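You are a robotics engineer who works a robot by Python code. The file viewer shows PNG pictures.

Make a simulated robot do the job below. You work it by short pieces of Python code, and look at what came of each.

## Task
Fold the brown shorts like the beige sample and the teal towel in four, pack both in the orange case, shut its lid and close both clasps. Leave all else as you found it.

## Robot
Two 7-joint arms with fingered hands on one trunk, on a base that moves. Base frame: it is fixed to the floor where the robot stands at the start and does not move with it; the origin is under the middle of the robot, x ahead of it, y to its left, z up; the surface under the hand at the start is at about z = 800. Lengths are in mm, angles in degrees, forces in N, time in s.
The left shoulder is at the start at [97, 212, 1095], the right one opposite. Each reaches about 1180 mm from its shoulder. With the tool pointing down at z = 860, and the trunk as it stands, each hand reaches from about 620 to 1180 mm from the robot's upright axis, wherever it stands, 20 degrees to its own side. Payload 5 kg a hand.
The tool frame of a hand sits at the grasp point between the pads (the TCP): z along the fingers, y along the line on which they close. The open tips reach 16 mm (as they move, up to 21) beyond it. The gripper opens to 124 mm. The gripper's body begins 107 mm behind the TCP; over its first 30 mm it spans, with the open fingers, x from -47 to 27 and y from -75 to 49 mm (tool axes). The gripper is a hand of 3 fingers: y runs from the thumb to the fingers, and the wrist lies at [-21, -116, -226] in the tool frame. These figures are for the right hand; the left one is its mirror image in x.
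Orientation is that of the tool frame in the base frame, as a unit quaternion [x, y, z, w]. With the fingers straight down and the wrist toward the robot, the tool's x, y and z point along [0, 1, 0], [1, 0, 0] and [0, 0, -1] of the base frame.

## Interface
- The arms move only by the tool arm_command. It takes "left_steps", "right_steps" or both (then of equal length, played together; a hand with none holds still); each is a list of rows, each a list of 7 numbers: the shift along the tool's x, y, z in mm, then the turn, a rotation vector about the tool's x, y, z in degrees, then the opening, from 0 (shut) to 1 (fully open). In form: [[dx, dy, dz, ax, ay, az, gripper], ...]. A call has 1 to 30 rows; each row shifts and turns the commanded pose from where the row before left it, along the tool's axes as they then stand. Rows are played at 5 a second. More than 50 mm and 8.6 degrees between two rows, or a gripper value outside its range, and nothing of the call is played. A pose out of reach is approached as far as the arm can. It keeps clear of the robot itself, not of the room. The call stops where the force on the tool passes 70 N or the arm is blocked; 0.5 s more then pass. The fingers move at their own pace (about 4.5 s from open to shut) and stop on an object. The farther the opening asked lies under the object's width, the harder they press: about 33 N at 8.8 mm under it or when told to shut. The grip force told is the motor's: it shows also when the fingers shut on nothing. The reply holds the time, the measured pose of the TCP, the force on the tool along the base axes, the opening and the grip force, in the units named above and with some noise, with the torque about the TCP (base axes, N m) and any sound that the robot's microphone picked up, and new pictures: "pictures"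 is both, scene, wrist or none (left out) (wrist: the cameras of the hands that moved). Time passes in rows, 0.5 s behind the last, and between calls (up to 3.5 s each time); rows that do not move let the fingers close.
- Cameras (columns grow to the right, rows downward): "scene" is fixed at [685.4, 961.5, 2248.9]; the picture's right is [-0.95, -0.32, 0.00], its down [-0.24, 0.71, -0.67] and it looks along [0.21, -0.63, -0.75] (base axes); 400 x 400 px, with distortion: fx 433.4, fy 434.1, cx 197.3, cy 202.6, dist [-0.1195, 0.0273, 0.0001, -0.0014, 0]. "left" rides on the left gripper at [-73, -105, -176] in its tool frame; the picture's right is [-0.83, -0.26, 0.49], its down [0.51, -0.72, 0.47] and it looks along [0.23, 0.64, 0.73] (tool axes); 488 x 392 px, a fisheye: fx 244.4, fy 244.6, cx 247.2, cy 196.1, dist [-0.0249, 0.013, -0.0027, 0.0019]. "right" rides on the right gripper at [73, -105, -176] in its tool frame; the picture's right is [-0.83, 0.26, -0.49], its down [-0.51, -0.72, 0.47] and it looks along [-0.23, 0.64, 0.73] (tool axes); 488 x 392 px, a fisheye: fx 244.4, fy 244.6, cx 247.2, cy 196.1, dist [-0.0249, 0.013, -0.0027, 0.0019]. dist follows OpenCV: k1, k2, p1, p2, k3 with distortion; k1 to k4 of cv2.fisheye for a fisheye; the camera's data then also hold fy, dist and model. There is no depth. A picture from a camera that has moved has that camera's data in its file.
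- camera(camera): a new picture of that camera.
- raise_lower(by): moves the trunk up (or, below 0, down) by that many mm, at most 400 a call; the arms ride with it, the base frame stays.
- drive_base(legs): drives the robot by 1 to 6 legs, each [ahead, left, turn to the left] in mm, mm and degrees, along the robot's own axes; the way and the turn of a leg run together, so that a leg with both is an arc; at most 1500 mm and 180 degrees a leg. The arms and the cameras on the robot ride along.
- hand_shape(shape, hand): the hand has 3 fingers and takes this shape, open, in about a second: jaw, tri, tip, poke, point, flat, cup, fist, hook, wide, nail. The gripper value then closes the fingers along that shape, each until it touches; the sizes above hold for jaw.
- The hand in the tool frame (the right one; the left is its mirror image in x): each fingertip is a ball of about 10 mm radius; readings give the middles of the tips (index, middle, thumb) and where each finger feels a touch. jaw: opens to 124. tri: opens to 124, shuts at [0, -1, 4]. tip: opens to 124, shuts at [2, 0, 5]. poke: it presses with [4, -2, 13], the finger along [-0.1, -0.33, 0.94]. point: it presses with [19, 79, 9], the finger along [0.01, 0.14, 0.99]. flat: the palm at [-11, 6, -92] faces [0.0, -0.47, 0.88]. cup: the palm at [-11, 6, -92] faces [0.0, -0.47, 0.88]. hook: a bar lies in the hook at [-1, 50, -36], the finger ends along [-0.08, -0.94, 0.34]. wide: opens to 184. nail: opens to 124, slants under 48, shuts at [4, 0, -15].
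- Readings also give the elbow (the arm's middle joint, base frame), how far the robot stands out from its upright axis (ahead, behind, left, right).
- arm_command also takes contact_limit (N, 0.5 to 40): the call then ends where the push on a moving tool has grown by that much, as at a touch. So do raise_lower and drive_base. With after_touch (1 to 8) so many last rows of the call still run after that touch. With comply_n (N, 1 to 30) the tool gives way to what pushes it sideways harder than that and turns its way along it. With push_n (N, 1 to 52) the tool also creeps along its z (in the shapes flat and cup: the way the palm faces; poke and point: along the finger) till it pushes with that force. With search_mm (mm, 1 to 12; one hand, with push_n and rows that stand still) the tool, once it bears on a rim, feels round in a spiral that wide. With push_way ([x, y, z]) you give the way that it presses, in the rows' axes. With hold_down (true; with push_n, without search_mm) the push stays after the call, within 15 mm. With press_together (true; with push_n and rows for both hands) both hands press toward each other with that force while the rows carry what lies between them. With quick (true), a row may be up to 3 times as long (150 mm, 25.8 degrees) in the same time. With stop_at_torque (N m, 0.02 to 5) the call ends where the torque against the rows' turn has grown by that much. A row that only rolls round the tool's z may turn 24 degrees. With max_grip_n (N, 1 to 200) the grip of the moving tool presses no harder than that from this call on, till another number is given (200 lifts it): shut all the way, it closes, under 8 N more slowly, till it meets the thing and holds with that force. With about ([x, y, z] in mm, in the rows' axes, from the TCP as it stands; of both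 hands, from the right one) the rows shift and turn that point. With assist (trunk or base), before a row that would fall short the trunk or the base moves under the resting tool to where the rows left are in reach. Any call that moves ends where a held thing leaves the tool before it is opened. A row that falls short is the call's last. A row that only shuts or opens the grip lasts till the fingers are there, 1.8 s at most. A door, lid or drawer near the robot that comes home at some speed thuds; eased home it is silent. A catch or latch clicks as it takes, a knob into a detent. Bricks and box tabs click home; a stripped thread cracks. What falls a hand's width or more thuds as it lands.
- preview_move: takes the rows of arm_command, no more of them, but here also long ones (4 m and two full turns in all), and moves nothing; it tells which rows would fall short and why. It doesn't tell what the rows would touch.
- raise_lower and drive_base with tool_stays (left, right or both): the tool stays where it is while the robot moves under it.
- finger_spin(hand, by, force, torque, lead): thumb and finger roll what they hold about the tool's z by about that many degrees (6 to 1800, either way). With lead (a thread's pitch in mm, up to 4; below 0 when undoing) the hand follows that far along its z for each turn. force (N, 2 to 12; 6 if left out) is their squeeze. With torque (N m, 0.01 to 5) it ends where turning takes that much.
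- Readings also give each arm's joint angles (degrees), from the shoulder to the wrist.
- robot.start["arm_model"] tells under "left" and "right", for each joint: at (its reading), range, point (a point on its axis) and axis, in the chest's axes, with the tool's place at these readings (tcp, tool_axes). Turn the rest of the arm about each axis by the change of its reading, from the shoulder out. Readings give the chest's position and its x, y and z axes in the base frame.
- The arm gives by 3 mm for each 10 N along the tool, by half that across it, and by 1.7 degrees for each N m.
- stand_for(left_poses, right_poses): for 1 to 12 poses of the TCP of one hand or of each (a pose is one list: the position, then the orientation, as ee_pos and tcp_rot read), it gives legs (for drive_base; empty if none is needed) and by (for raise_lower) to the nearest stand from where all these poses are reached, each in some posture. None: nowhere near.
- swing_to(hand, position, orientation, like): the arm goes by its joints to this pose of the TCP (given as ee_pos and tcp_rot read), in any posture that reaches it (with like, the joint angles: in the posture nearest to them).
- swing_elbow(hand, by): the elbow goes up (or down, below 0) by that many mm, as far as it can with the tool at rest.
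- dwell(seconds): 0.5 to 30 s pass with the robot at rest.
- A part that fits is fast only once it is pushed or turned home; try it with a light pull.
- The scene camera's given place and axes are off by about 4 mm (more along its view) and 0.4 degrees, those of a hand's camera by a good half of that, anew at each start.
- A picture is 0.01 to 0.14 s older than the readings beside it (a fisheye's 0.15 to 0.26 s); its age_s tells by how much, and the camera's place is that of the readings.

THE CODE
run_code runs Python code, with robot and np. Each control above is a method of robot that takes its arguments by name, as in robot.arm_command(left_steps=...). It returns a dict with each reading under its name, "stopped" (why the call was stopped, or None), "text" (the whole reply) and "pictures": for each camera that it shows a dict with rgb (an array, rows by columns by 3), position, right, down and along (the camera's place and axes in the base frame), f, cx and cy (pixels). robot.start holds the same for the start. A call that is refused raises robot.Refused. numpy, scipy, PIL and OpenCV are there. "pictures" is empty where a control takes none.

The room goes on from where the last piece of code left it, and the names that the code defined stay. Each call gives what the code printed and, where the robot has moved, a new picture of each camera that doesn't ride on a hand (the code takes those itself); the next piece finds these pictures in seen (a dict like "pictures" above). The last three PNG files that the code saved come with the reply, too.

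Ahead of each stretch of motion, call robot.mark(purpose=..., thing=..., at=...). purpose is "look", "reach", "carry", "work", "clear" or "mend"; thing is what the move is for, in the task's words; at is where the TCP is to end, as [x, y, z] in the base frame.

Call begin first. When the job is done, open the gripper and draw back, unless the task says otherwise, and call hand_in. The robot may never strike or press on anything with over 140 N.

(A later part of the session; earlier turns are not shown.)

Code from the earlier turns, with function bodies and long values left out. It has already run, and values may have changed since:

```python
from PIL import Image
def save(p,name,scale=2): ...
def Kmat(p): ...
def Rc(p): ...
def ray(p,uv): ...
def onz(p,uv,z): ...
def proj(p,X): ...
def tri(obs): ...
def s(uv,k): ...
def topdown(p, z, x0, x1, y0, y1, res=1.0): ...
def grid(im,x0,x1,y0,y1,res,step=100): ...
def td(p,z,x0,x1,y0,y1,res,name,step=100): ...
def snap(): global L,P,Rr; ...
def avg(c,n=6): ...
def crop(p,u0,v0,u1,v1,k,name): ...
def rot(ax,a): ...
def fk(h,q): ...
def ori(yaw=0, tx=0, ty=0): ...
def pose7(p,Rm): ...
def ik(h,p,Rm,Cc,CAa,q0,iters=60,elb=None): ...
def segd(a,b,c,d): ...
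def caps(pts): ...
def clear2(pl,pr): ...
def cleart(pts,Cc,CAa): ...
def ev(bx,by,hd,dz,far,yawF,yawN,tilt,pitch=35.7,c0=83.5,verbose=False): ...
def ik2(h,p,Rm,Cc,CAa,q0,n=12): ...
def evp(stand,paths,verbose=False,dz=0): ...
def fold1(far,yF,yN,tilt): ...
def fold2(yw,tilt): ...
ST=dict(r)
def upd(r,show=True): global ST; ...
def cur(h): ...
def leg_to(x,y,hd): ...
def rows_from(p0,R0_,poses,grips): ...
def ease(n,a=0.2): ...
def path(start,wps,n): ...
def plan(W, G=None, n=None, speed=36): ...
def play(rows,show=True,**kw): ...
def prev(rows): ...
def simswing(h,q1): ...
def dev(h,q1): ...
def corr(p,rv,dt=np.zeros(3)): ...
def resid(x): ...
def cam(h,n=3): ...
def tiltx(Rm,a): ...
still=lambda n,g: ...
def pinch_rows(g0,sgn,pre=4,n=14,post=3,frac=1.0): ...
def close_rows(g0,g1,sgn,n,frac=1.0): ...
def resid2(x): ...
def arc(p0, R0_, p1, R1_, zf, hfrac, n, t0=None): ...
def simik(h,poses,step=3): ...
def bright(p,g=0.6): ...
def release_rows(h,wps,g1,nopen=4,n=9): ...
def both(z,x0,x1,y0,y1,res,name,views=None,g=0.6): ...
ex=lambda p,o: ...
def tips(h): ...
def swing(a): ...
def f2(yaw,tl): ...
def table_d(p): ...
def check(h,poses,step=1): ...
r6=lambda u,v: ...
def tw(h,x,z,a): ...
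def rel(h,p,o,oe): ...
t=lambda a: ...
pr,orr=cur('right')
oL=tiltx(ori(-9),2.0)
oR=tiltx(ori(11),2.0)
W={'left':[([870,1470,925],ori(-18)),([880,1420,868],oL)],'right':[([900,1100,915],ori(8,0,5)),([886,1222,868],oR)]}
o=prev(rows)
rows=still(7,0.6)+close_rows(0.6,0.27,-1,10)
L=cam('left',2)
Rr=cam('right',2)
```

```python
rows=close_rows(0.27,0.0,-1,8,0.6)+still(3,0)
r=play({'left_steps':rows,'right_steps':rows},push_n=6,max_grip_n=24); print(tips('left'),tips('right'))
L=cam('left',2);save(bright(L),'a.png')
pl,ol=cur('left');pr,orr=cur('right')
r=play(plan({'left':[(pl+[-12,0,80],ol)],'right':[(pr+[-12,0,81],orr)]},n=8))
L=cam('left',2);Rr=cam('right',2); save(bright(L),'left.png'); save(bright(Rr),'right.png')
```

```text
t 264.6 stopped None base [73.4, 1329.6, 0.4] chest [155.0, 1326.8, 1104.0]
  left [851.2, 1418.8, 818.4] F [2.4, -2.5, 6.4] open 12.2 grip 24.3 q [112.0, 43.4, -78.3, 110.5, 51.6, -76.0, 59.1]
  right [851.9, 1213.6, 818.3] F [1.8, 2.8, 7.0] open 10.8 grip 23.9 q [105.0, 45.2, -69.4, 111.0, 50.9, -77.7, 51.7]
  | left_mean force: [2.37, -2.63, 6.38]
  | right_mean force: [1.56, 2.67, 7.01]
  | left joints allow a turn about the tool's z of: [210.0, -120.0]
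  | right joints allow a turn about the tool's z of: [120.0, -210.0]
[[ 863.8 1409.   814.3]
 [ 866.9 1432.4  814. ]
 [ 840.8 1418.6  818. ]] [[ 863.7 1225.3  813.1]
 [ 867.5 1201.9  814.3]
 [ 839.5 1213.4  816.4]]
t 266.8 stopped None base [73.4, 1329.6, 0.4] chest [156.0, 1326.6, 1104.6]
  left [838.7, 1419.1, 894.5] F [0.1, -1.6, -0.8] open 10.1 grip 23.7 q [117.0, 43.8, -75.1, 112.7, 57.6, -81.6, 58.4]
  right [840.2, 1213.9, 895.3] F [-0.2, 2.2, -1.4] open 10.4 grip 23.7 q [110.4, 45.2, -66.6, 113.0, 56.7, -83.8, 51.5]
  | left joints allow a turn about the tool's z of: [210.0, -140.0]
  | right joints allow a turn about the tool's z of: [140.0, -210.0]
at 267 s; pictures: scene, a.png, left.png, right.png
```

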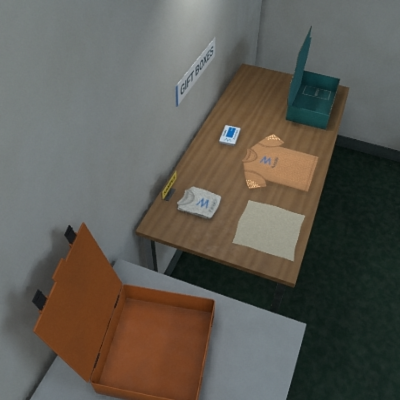

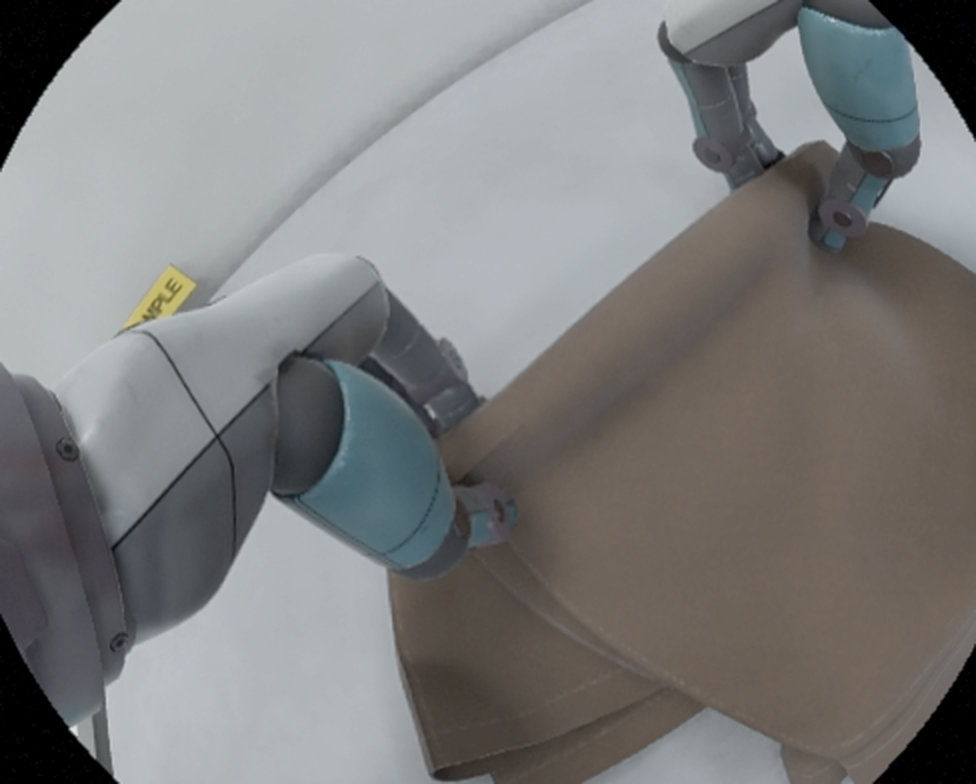

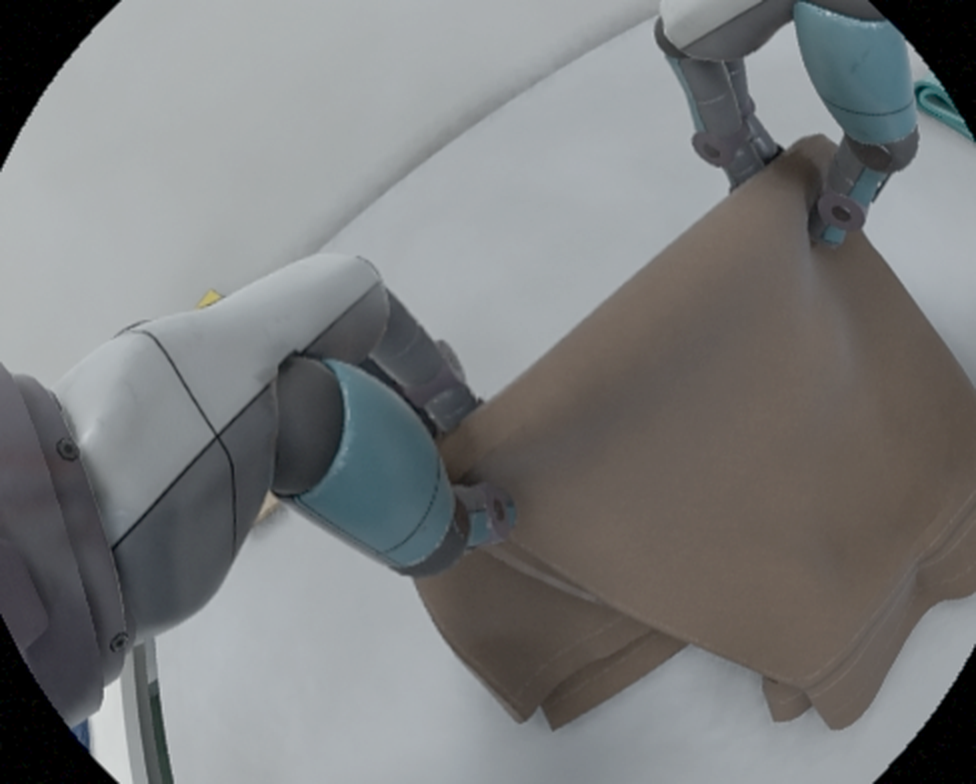

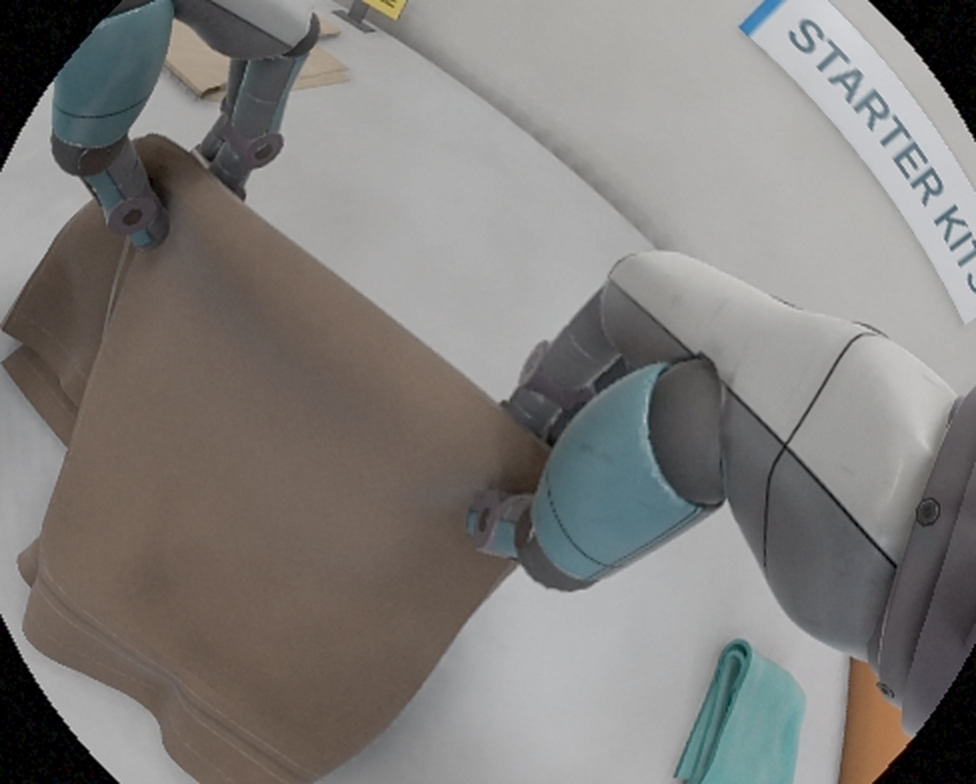

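```python
pl,ol=cur('left');pr,orr=cur('right')
W={'left':[([800,1418,1030],ol),([790,1417.5,1195],ol)],'right':[([800,1215,1030],orr),([790,1215.5,1195],orr)]}
rows=plan(W,n=16); o=prev(rows)
if 'every row is in reach' in o['text']:
    r=play(rows); upd(robot.dwell(seconds=0.5))
    L=cam('left',3);Rr=cam('right',3); save(bright(L),'left.png'); save(bright(Rr),'right.png')
```

```text
16 rows; every row is in reach
left fingertips at the last pose, as now bent (base frame): [[802.0, 1409.0, 1190.0], [806.0, 1432.0, 1190.0], [780.0, 1419.0, 1193.0]]
right fingertips at the last pose, as now bent (base frame): [[801.0, 1226.0, 1191.0], [805.0, 1204.0, 1191.0], [778.0, 1215.0, 1193.0]]
t 270.5 stopped None base [73.4, 1329.6, 0.4] chest [155.6, 1326.8, 1105.7]
  left [790.3, 1417.7, 1194.8] F [0.3, -0.8, -1.5] open 10.1 grip 23.7 q [138.4, 38.4, -63.7, 105.0, 78.8, -100.9, 54.2]
  right [790.5, 1215.7, 1194.9] F [-0.2, 0.6, -1.4] open 9.4 grip 23.9 q [135.8, 40.1, -60.0, 105.4, 78.2, -102.3, 49.8]
  | left joints allow a turn about the tool's z of: [150.0, -80.0]
  | right joints allow a turn about the tool's z of: [80.0, -140.0]
t 271.3 stopped None base [73.4, 1329.6, 0.4] chest [155.5, 1326.9, 1105.7]
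  left [790.2, 1417.7, 1194.8] F [0.5, -0.5, -1.4] open 10.1 grip 23.6 q [138.4, 38.4, -63.7, 105.0, 78.8, -100.9, 54.2]
  right [790.4, 1215.7, 1194.9] F [0.0, 0.3, -1.3] open 9.4 grip 23.9 q [135.8, 40.1, -60.0, 105.5, 78.2, -102.2, 49.8]
  | left_mean force: [0.4, -0.52, -1.38]
  | right_mean force: [-0.13, 0.62, -1.31]
at 272 s; pictures: scene, left.png, right.png
```

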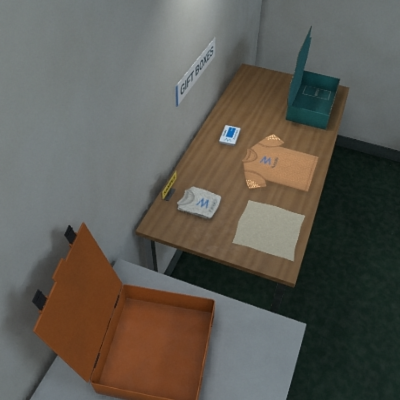

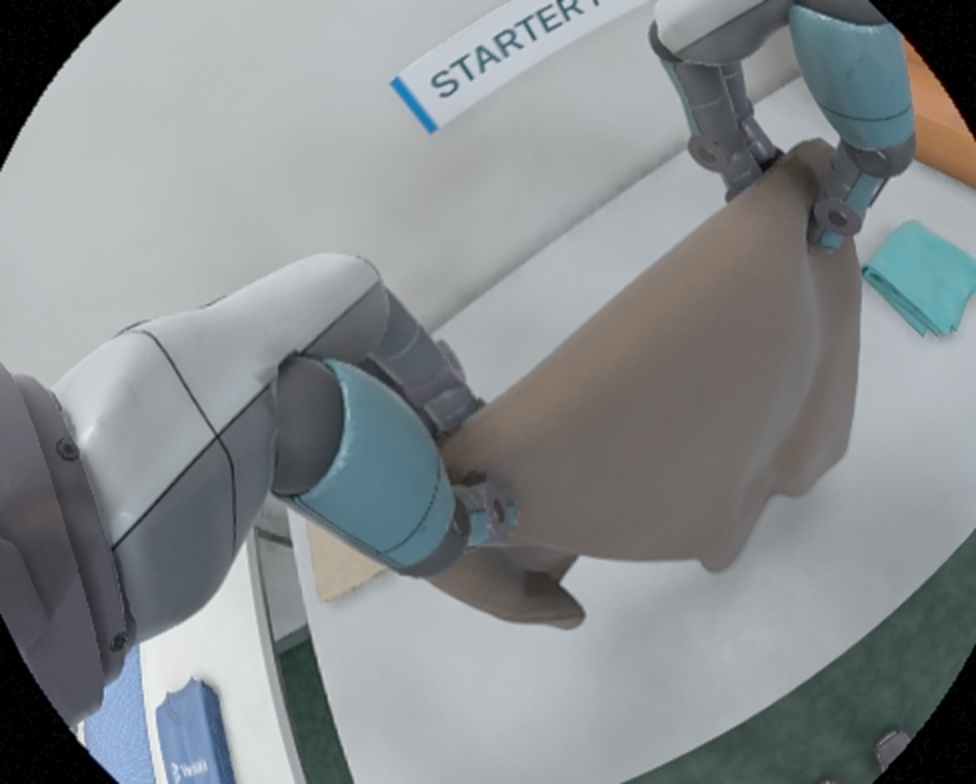

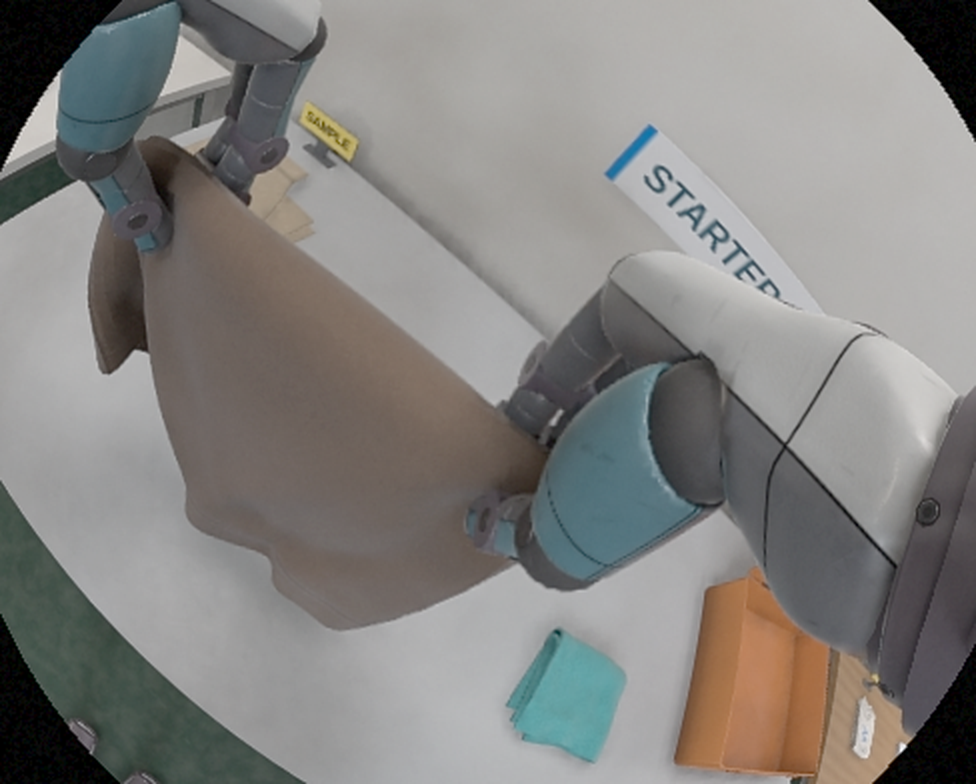

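```python
print(tri([(L,s((718,573),2)),(Rr,s((190,525),2))]),tri([(L,s((845,460),2)),(Rr,s((335,630),2))]),tri([(L,s((583,622),2)),(Rr,s((105,374),2))]))
print('case FL bottom',onz(Rr,s((677,765),2),800),'BL bottom',onz(Rr,s((707,590),2),800))
robot.mark(purpose="carry",thing="brown shorts",at=[930,320,1195])
r=upd(robot.drive_base(legs=[leg_to(195,312,8.5)])); print(ST['left_elbow'],ST['right_elbow'])
L=cam('left',4);Rr=cam('right',4); save(bright(L,0.8),'left.png'); save(bright(Rr,0.8),'right.png')
S=avg('scene',4); save(S,'scene.png',3)
```

```text
(array([ 725.8, 1353.5,  950.8]), [2.1, 2.1]) (array([ 731.9, 1204.6,  946.5]), [0.3, 0.3]) (array([ 738.4, 1442.7, 1069.1]), [0.0, 0.1])
case FL bottom [[809.1 582.7 800. ]] BL bottom [[1136.6  643.5  800. ]]
t 281.6 stopped None base [198.0, 308.9, 9.3] chest [280.3, 323.2, 1105.8]
  left [892.8, 511.9, 1194.6] F [0.9, -0.6, -1.2] open 10.1 grip 23.7 q [138.4, 38.4, -63.8, 105.0, 78.8, -100.9, 54.2]
  right [924.8, 312.6, 1194.2] F [-0.2, 0.4, -1.7] open 9.4 grip 24.1 q [135.8, 40.1, -60.0, 105.5, 78.2, -102.2, 49.8]
[595.1, 864.0, 1196.0] [747.9, -103.0, 1178.9]
at 282 s; pictures: scene, left.png, right.png, scene.png
```

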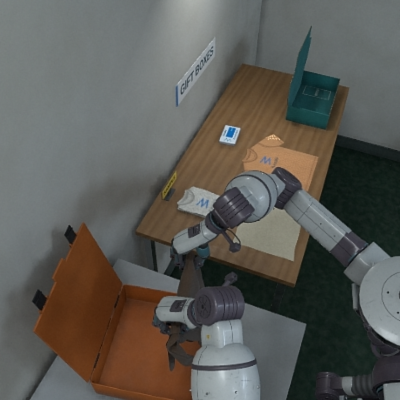

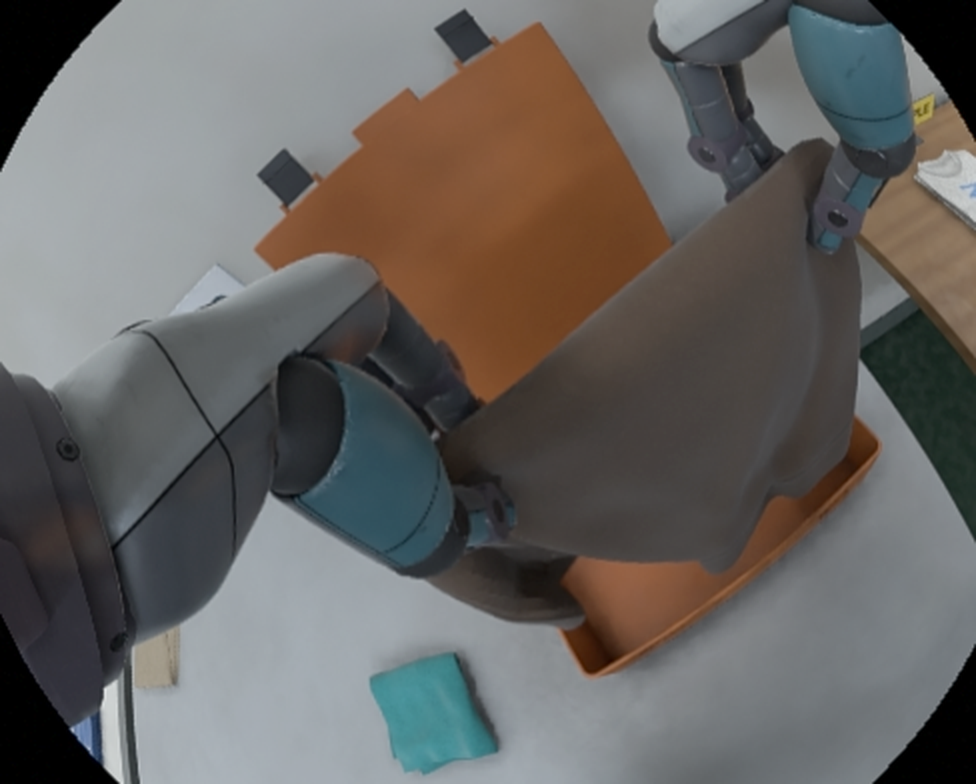

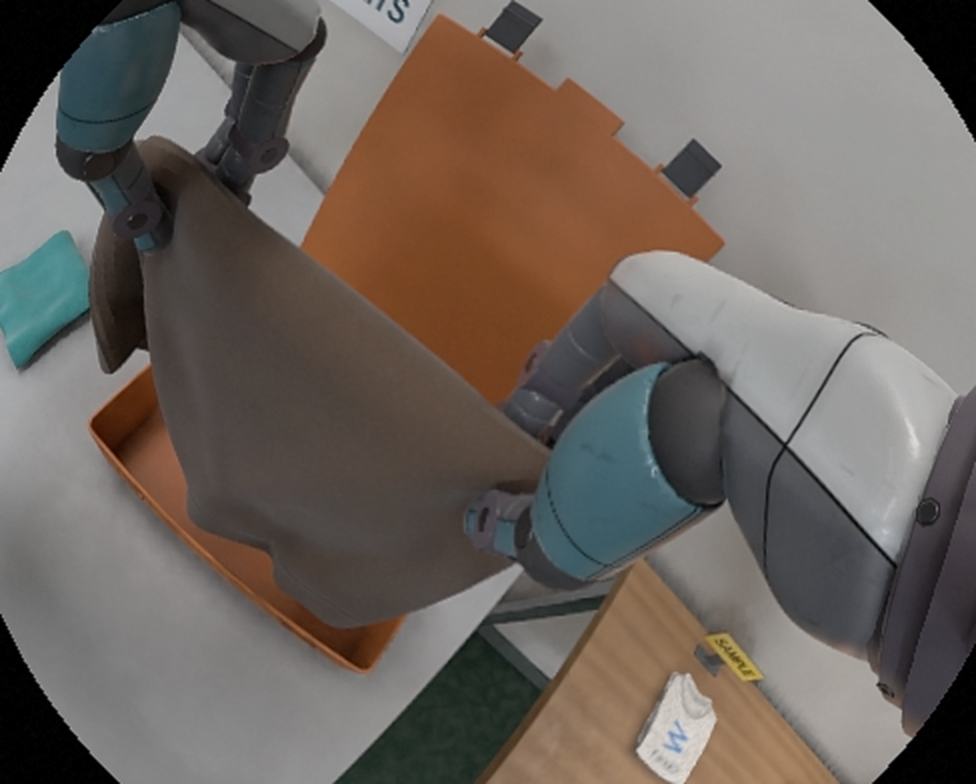

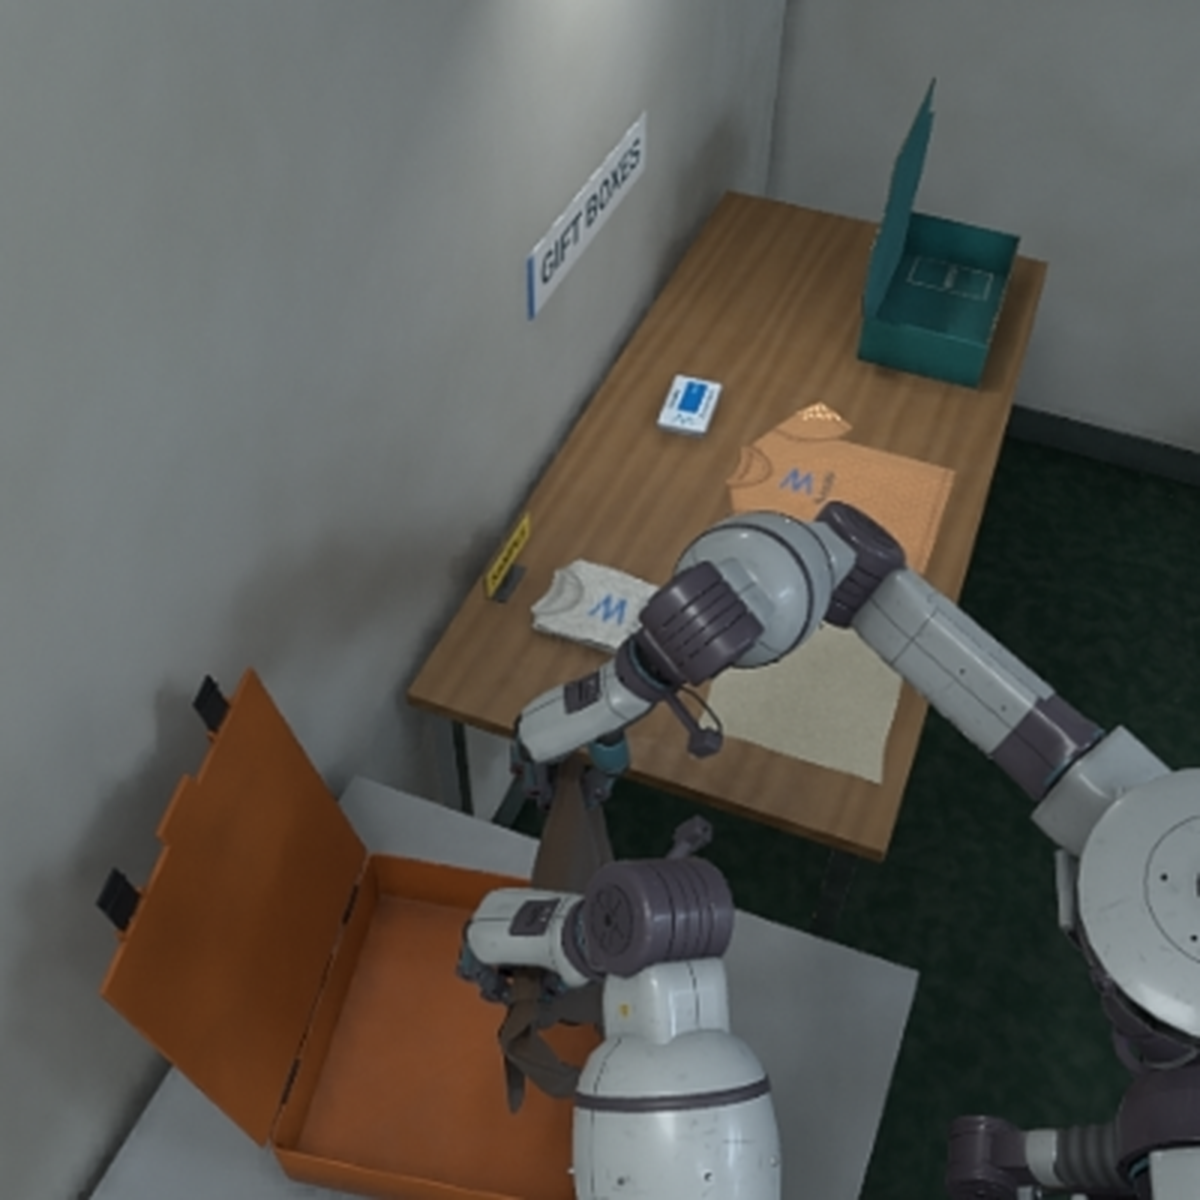

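```python
save(L,'L.png',2); save(Rr,'R.png',2); save(S,'S.png',2)
print(cur('left'),cur('right'))
```

```text
(array([ 892.8,  511.9, 1194.6]), array([[-0.,  1., -0.],
       [ 1.,  0., -0.],
       [-0., -0., -1.]])) (array([ 924.8,  312.6, 1194.2]), array([[-0.3,  0.9, -0. ],
       [ 0.9,  0.3, -0. ],
       [-0. , -0. , -1. ]]))
at 282 s; pictures: L.png, R.png, S.png
```

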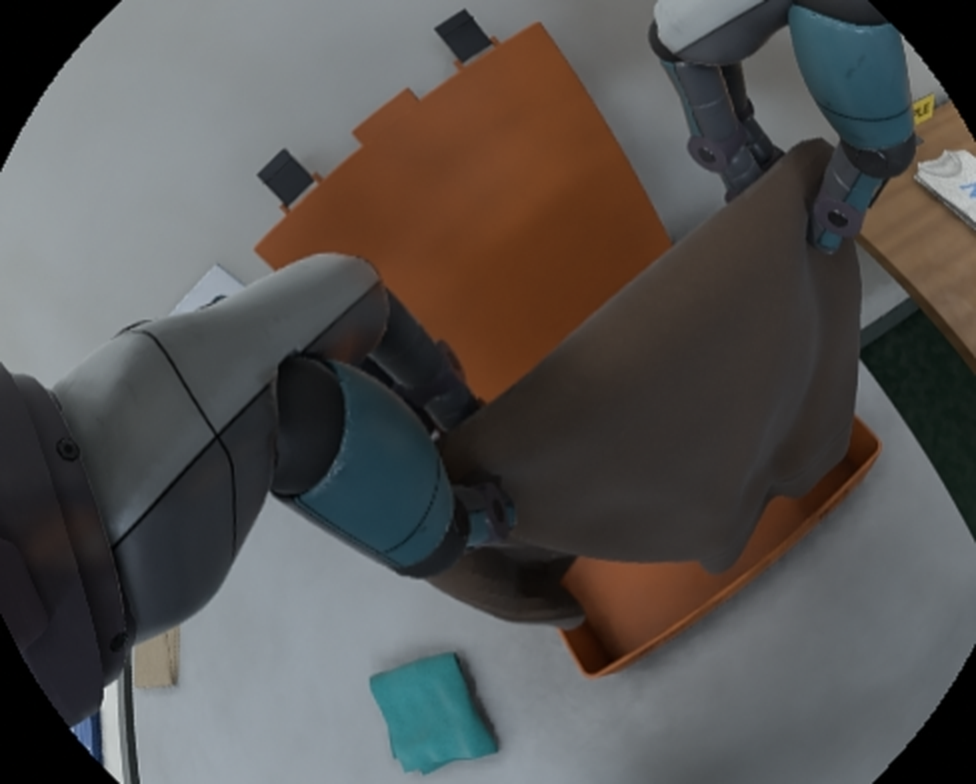

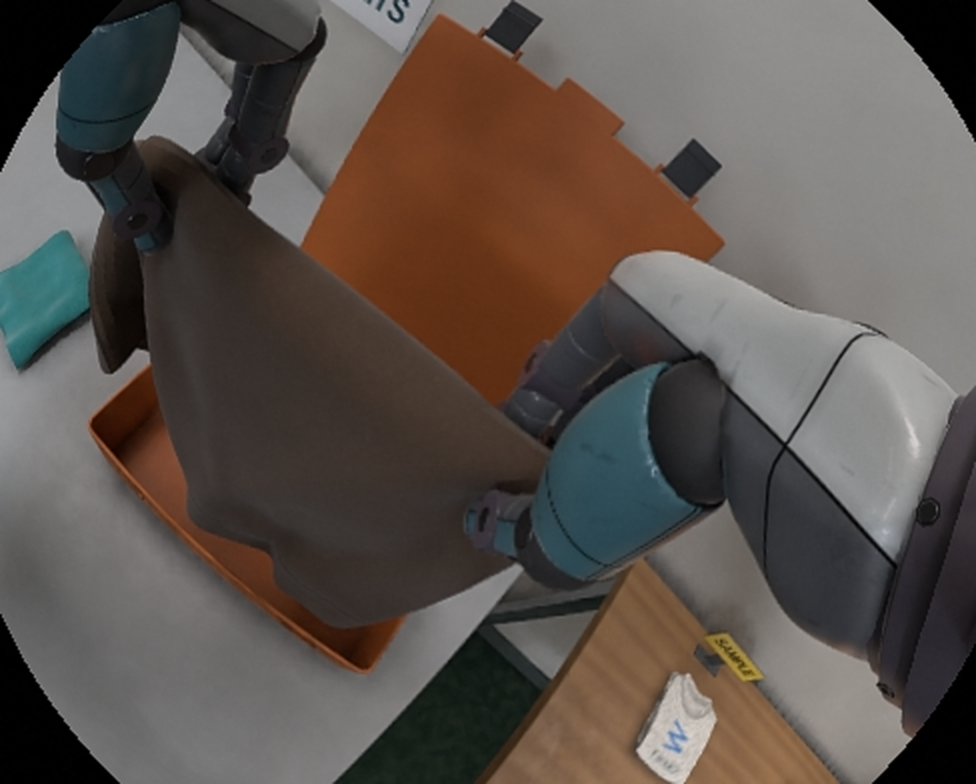

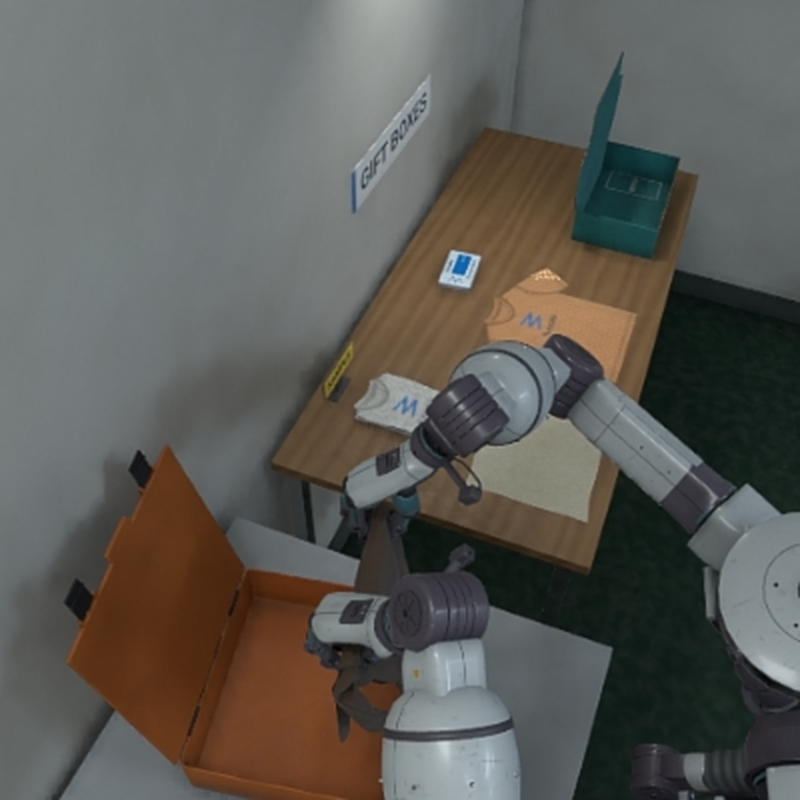

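```python
def T2(a,b,c=None):
    o=[(L,s(a,2)),(Rr,s(b,2))]
    if c: o.append((S,s(c,2)))
    return tri(o)
print('FL',T2((592,677),(89,427)))
print('FR',T2((882,447),(368,673)))
print('lidL',T2((254,249),(439,14)),T2((254,249),(439,14),(66,661)))
print('lidR',T2((540,22),(725,243)),T2((540,22),(725,243),(166,446)))
print('tabL',T2((354,133),(568,78)),'tabR',T2((409,89),(624,124)))
print('claspL',T2((286,178),(513,27)),'claspR',T2((464,35),(692,167)))
print('waist tip1',T2((718,572),(190,515)))
print('waist tip2',T2((835,470),(335,626)))
print('waist mid',T2((775,495),(270,552)))
print('leg corner',T2((578,626),(108,372)))
for z in (890,900,910): print(z,onz(S,s((246,569),2),z),onz(S,s((181,766),2),z))
crop(L,260,190,460,360,5,'a.png');crop(Rr,20,150,220,350,5,'b.png');crop(S,20,210,220,400,5,'c.png')
```

```text
FL (array([808.7, 597.8, 880.1]), [0.4, 0.4])
FR (array([866.6, 230.9, 888.4]), [0.2, 0.3])
lidL (array([1243.3,  672.8, 1218.6]), [0.8, 0.8]) (array([1225.6,  655.9, 1228.7]), [3.4, 2.9, 4.6])
lidR (array([1301.5,  295.9, 1219.9]), [0.3, 0.4]) (array([1280.6,  297. , 1228. ]), [2.1, 1.4, 2.3])
tabL (array([1266. ,  518. , 1238.5]), [0.1, 0.2]) tabR (array([1286.5,  450.1, 1235.4]), [0.4, 0.5])
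claspL (array([1265.5,  599.6, 1247.3]), [0.6, 0.6]) claspR (array([1290. ,  373.6, 1252. ]), [0.3, 0.3])
waist tip1 (array([840.5, 439.4, 967.2]), [0.4, 0.4])
waist tip2 (array([880.5, 283.5, 872.1]), [0.7, 0.8])
waist mid (array([867.5, 373.1, 995.5]), [0.3, 0.3])
leg corner (array([ 840.9,  539.7, 1048.4]), [1.0, 1.0])
890 [[1202.9  274.   890. ]] [[1149.2  634.3  890. ]]
900 [[1199.1  279.1  900. ]] [[1145.8  636.7  900. ]]
910 [[1195.3  284.1  910. ]] [[1142.3  639.1  910. ]]
at 282 s; pictures: a.png, b.png, c.png
```

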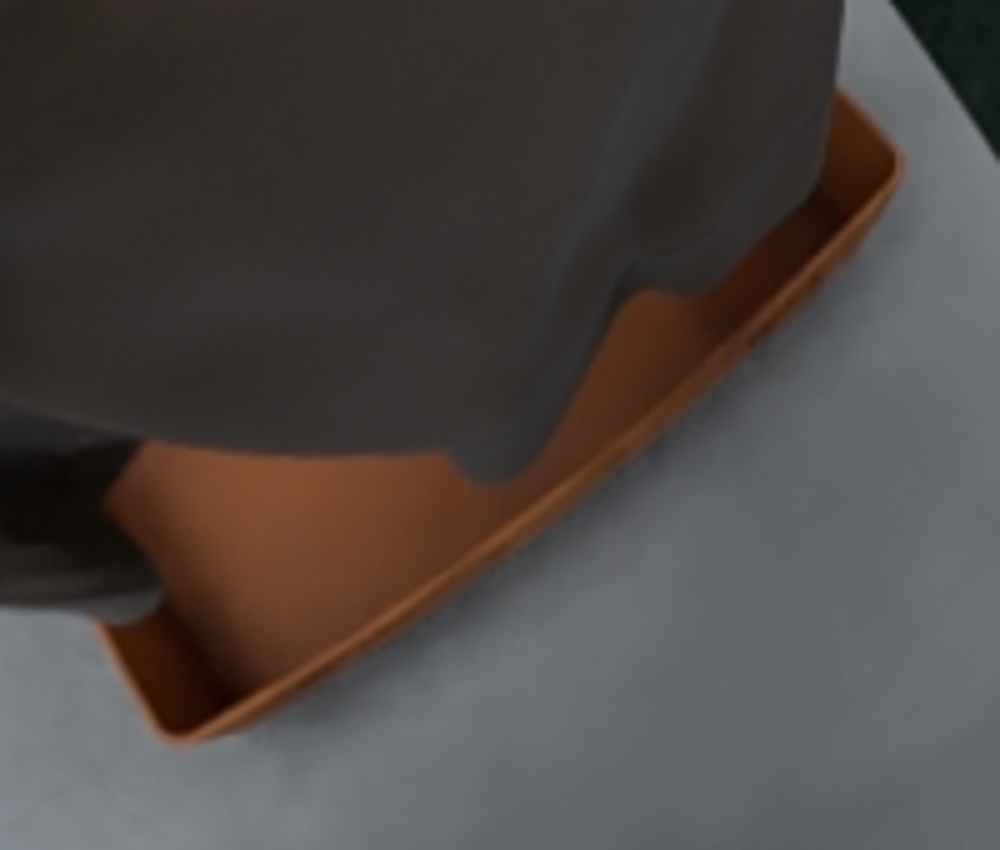

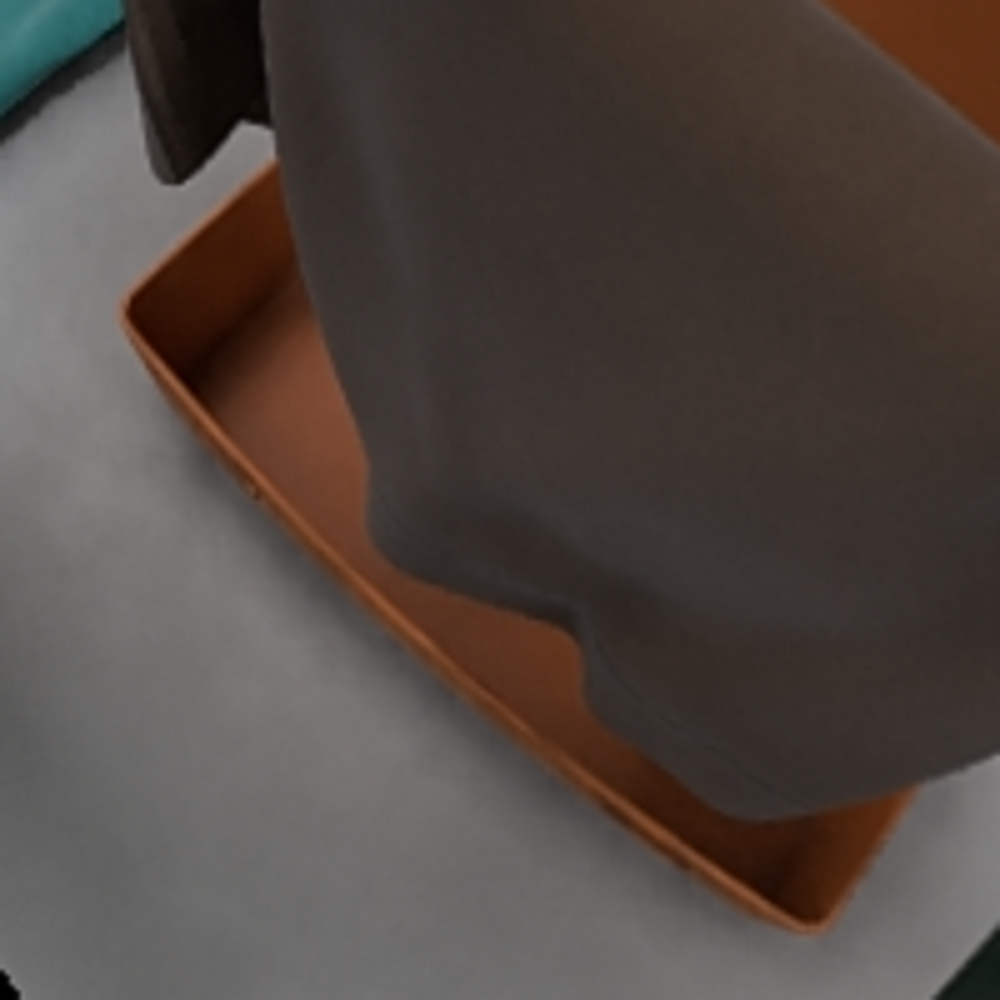

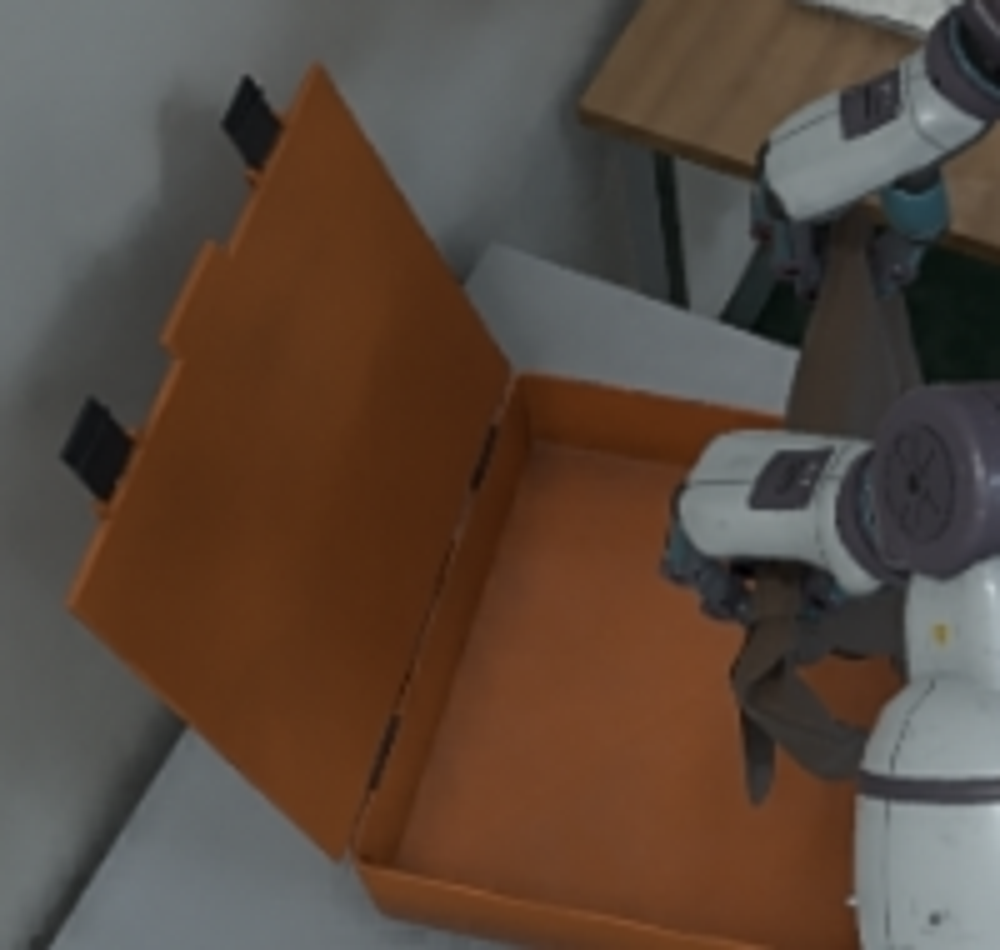

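```python
from scipy.optimize import least_squares
def cpx(uv,o,k): return np.array([(uv[0]+.5)/k-.5+o[0],(uv[1]+.5)/k-.5+o[1]])
def boxpt(q,a,b,z):
    th=np.radians(q[2]); u=np.array([np.cos(th),np.sin(th),0]); v=np.array([-np.sin(th),np.cos(th),0])
    return np.array([q[0],q[1],0])+a*u+b*v+np.array([0,0,z])
# q: front centre x,y,theta,W,D,H,lid angle, lid len, lid W, scene offset x,y
def model(q):
    W,D,H,al,LL,LW=q[3:9]; al=np.radians(al)
    P={'FL':boxpt(q,3,W/2-3,H),'FR':boxpt(q,3,-W/2+3,H),'BL':boxpt(q,D-3,W/2-3,H),'BR':boxpt(q,D-3,-W/2+3,H),
       'BLb':boxpt(q,D-3,W/2-3,802),'BRf':boxpt(q,D-7,-W/2+7,805),
       'lL':boxpt(q,D+3-LL*np.cos(al),LW/2,H+LL*np.sin(al)),'lR':boxpt(q,D+3-LL*np.cos(al),-LW/2,H+LL*np.sin(al)),
       'FLf':boxpt(q,7,W/2-7,805),'FRf':boxpt(q,7,-W/2+7,805)}
    return P
OB=[(L,'FL',cpx((178,742),(260,190),5),0),(L,'FR',cpx((905,160),(260,190),5),0),(Rr,'FL',cpx((122,310),(20,150),5),0),(Rr,'FR',cpx((815,933),(20,150),5),0),
(L,'lL',s((254,249),2),0),(L,'lR',s((540,22),2),0),(Rr,'lL',s((439,14),2),0),(Rr,'lR',s((725,243),2),0),
(Rr,'FLf',cpx((197,385),(20,150),5),0),(L,'FRf',cpx((815,205),(260,190),5),0),
(S,'BR',cpx((517,373),(20,210),5),1),(S,'BL',cpx((353,858),(20,210),5),1),(S,'BLb',cpx((380,912),(20,210),5),1),(S,'BRf',cpx((533,440),(20,210),5),1),
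(S,'lR',cpx((318,62),(20,210),5),1),(S,'lL',cpx((68,607),(20,210),5),1)]
def res(q):
    P=model(q); r=[]
    for p,k,uv,sc in OB: r+=list(proj(p,P[k]+sc*np.array([q[9],q[10],0]))[0]-np.ravel(uv))
    return np.r_[r,(q[7]-q[4]-3)/2,(q[8]-q[3])/4,q[9]/15,q[10]/15]
f=least_squares(res,[838,414,9,365,335,895,104,338,365,0,0],loss='soft_l1'); Q=f.x; print(Q.round(1)); print(res(Q).round(1))
print({k:v.round() for k,v in model(Q).items()})
print(proj(S,np.array([840.9,539.7,1048.4])), (proj(S,np.array([840.9,539.7,1048.4]))[0]-[20,210])*5)
crop(L,180,220,340,340,6,'a.png');crop(Rr,10,50,130,210,6,'b.png')
Image.fromarray(np.hstack([np.array(Image.fromarray(bright(L,0.55)['rgb'][220:340,180:340]).resize((960,720),Image.BICUBIC)),np.array(Image.fromarray(bright(Rr,0.55)['rgb'][50:210,10:130]).resize((540,720),Image.BICUBIC))])).save('a.png')
Image.fromarray(bright(S,0.6)['rgb'][290:390,140:220]).resize((800,1000),Image.BICUBIC).save('b.png')
```

```text
[836.7 413.6   9.  368.2 336.9 896.5 103.8 339.4 366.3   8.8 -12.2]
[-0.6 -1.  -1.1  0.8  0.5  0.1  1.1 -1.4  1.  -0.2  1.1 -0.3 -0.1 -1.4  0.1 -0.3 -3.1  0.6  6.2  5.8 -0.8 -0.7  0.6  0.6  0.8 -0.4  0.  -0.3 -2.1  0.1  0.3
  0.6 -0.2 -0.5  0.6 -0.8]
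{'FL': array([811., 593., 896.]), 'FR': array([868., 235., 896.]), 'BL': array([1138.,  645.,  896.]), 'BR': array([1195.,  287.,  896.]), 'BLb': array([1138.,  645.,  802.]), 'BRf': array([1190.,  291.,  805.]), 'lL': array([1224.,  661., 1226.]), 'lR': array([1281.,  299., 1226.]), 'FLf': array([816., 590., 805.]), 'FRf': array([871., 240., 805.])}
[[192.9 368.3]] [864.6 791.5]
at 282 s; pictures: a.png, b.png
```

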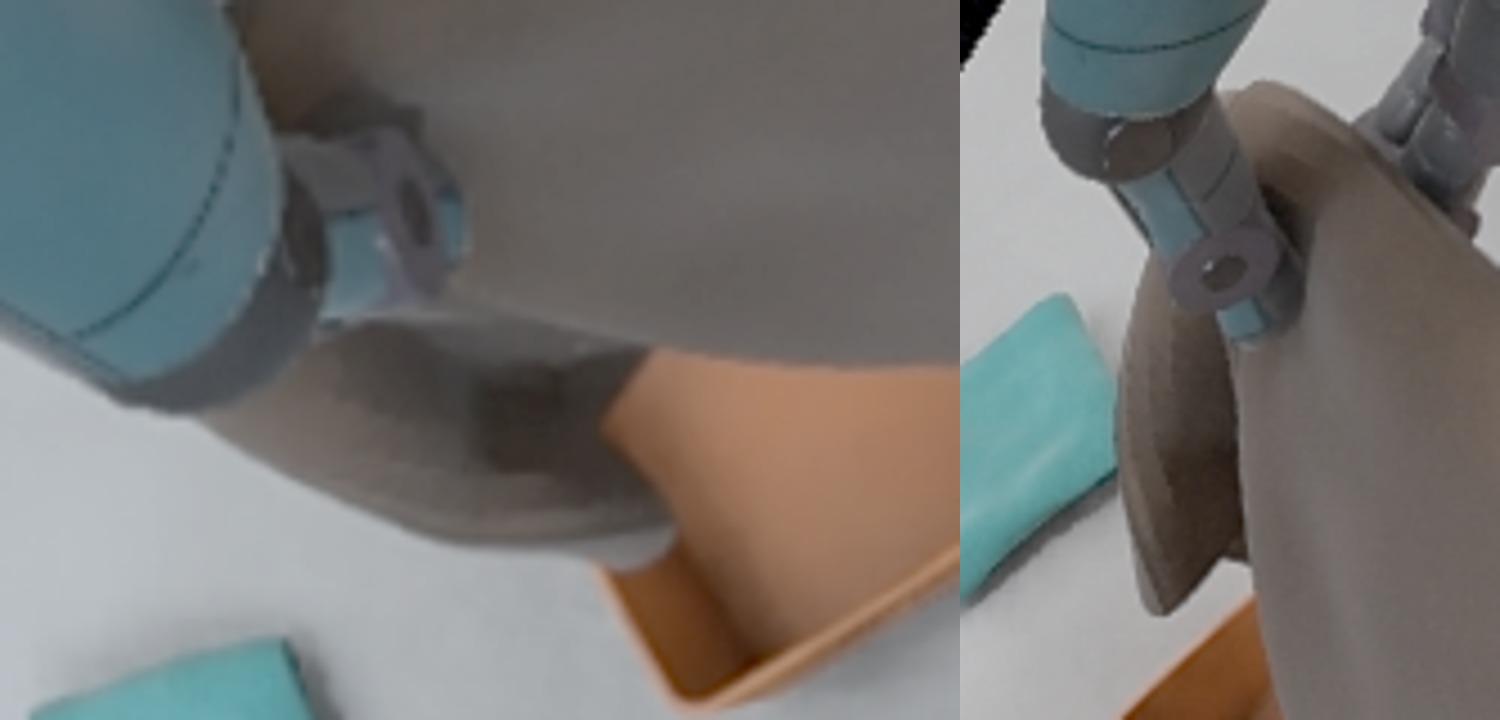

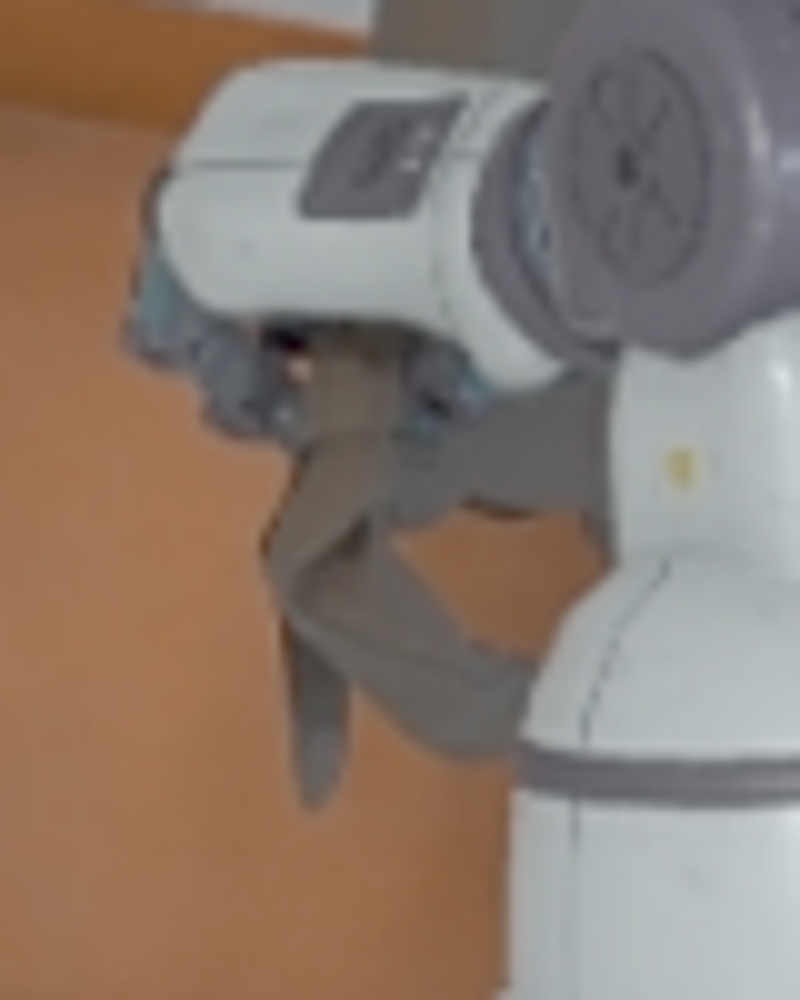

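```python
th=np.radians(Q[2]); U=np.array([np.cos(th),np.sin(th),0]); V=np.array([-np.sin(th),np.cos(th),0]); Z=np.array([0,0,1.]); F0=np.array([Q[0],Q[1],0])
def cp(u,v,z): return F0+u*U+v*V+z*Z
def tocase(p): p=np.array(p,float); return np.stack([(p-F0)@U,(p-F0)@V,p[...,2]],-1).round(1)
print(tocase(cur('left')[0]),tocase(cur('right')[0]))
oL=cur('left')[1]; oR=cur('right')[1]
vL=tocase(cur('left')[0])[1]-12; vR=tocase(cur('right')[0])[1]-12
W={'left':[(cp(88,vL,1120),oL),(cp(97,vL,1040),oL),(cp(118,vL,990),oL)],'right':[(cp(88,vR,1120),oR),(cp(97,vR,1040),oR),(cp(118,vR,990),oR)]}
W2={'left':[(cp(190,vL,905),oL),(cp(255,vL,835),oL)],'right':[(cp(190,vR,905),oR),(cp(255,vR,835),oR)]}
o=prev(plan({h:W[h]+W2[h] for h in W},n=24)); print(o['text'][:400])
for h in W: check(h,W[h]+W2[h]); simik(h,W[h]+W2[h],2)
```

```text
[  70.9   88.3 1194.6] [  71.2 -113.6 1194.2]
24 rows; every row is in reach
left fingertips at the last pose, as now bent (base frame): [[1090.0, 522.0, 830.0], [1090.0, 545.0, 830.0], [1066.0, 528.0, 833.0]]
right fingertips at the last pose, as now bent (base frame): [[1117.0, 342.0, 831.0], [1123.0, 318.0, 831.0], [1095.0, 327.0, 834.0]]
every row is in reach
left fingertips at the last pose, as now bent (base frame): [[1090.0, 522.0, 830.0], [1090.0, 545.0, 830.0], [1066.0, 528.0, 833.0]]
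right fingertips at the last pose, as now bent (base frame): [[1117.0, 342.0, 831.0], [1123.0, 318.0, 831.0], [1095.0, 327.0, 834.0]]
left (ik err, forearm axis to table, camera to table) [(0, 358, 500), (0, 316, 420), (0, 291, 370), (0, 251, 285), (0, 221, 215), (0, 221, 215)]
left 1 [ 920.5  504.2 1040. ] [127.2  41.  -69.5 111.7  68.5 -91.4  57.7] 0 elb [ 593.7  880.9 1116.4] wr [ 812.   526.8 1269. ]
left 3 [1012.3  518.8  905. ] [118.3  38.1 -75.1 100.8  58.5 -79.   52.5] 0 elb [ 609.9  862.5 1051.1] wr [ 903.7  541.4 1134. ]
left 4 [1076.5  529.   835. ] [114.6  33.8 -77.2  89.1  55.5 -71.3  47.6] 0 elb [ 629.7  834.5 1021. ] wr [ 967.9  551.6 1064. ]
right (ik err, forearm axis to table, camera to table) [(0, 336, 499), (0, 295, 419), (0, 271, 369), (0, 233, 284), (0, 205, 214), (0, 205, 214)]
right 1 [ 952.2  304.8 1040. ] [123.5  45.6 -64.6 112.6  68.9 -91.7  50.9] 0 elb [ 735.4 -140.3 1095.4] wr [ 857.4  248.6 1269.2]
right 3 [1044.1  319.4  905. ] [114.6  42.3 -70.  101.7  59.  -79.1  45.6] 0 elb [ 744.9 -116.9 1033.1] wr [ 949.   263.2 1134.2]
right 4 [1108.2  329.6  835. ] [111.3  37.8 -72.2  90.1  55.9 -71.5  40.6] 0 elb [ 757.2  -83.2 1004.7] wr [1013.3  273.4 1064.2]
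at 282 s; pictures: scene
```

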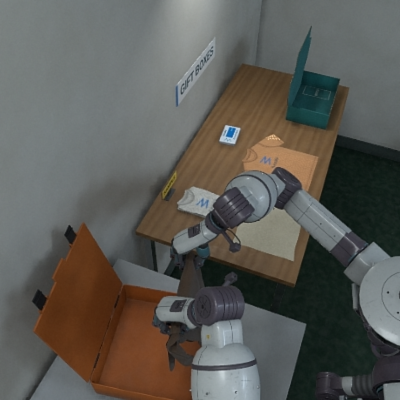

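```python
robot.mark(purpose='carry',thing='brown shorts',at=[float(x) for x in cp(255,vL,835)])
play(plan(W,speed=22))
L=cam('left');Rr=cam('right');S=avg('scene',3)
save(bright(L,0.7),'L.png',2); save(bright(Rr,0.7),'R.png',2); crop(bright(S,0.7),60,250,260,400,5,'c.png')
```

```text
t 284.9 stopped None base [198.0, 309.0, 9.2] chest [280.0, 323.0, 1105.9]
  left [940.8, 507.3, 989.7] F [0.1, -0.5, -1.1] open 10.1 grip 23.8 q [123.2, 40.8, -71.1, 110.5, 64.3, -88.1, 57.0]
  right [972.8, 308.0, 990.4] F [-0.3, 0.6, -0.7] open 9.4 grip 24.2 q [119.5, 45.5, -66.1, 111.4, 65.0, -87.9, 50.0]
  | left joints allow a turn about the tool's z of: [210.0, -140.0]
  | right joints allow a turn about the tool's z of: [150.0, -200.0]
at 286 s; pictures: scene, L.png, R.png, c.png
```

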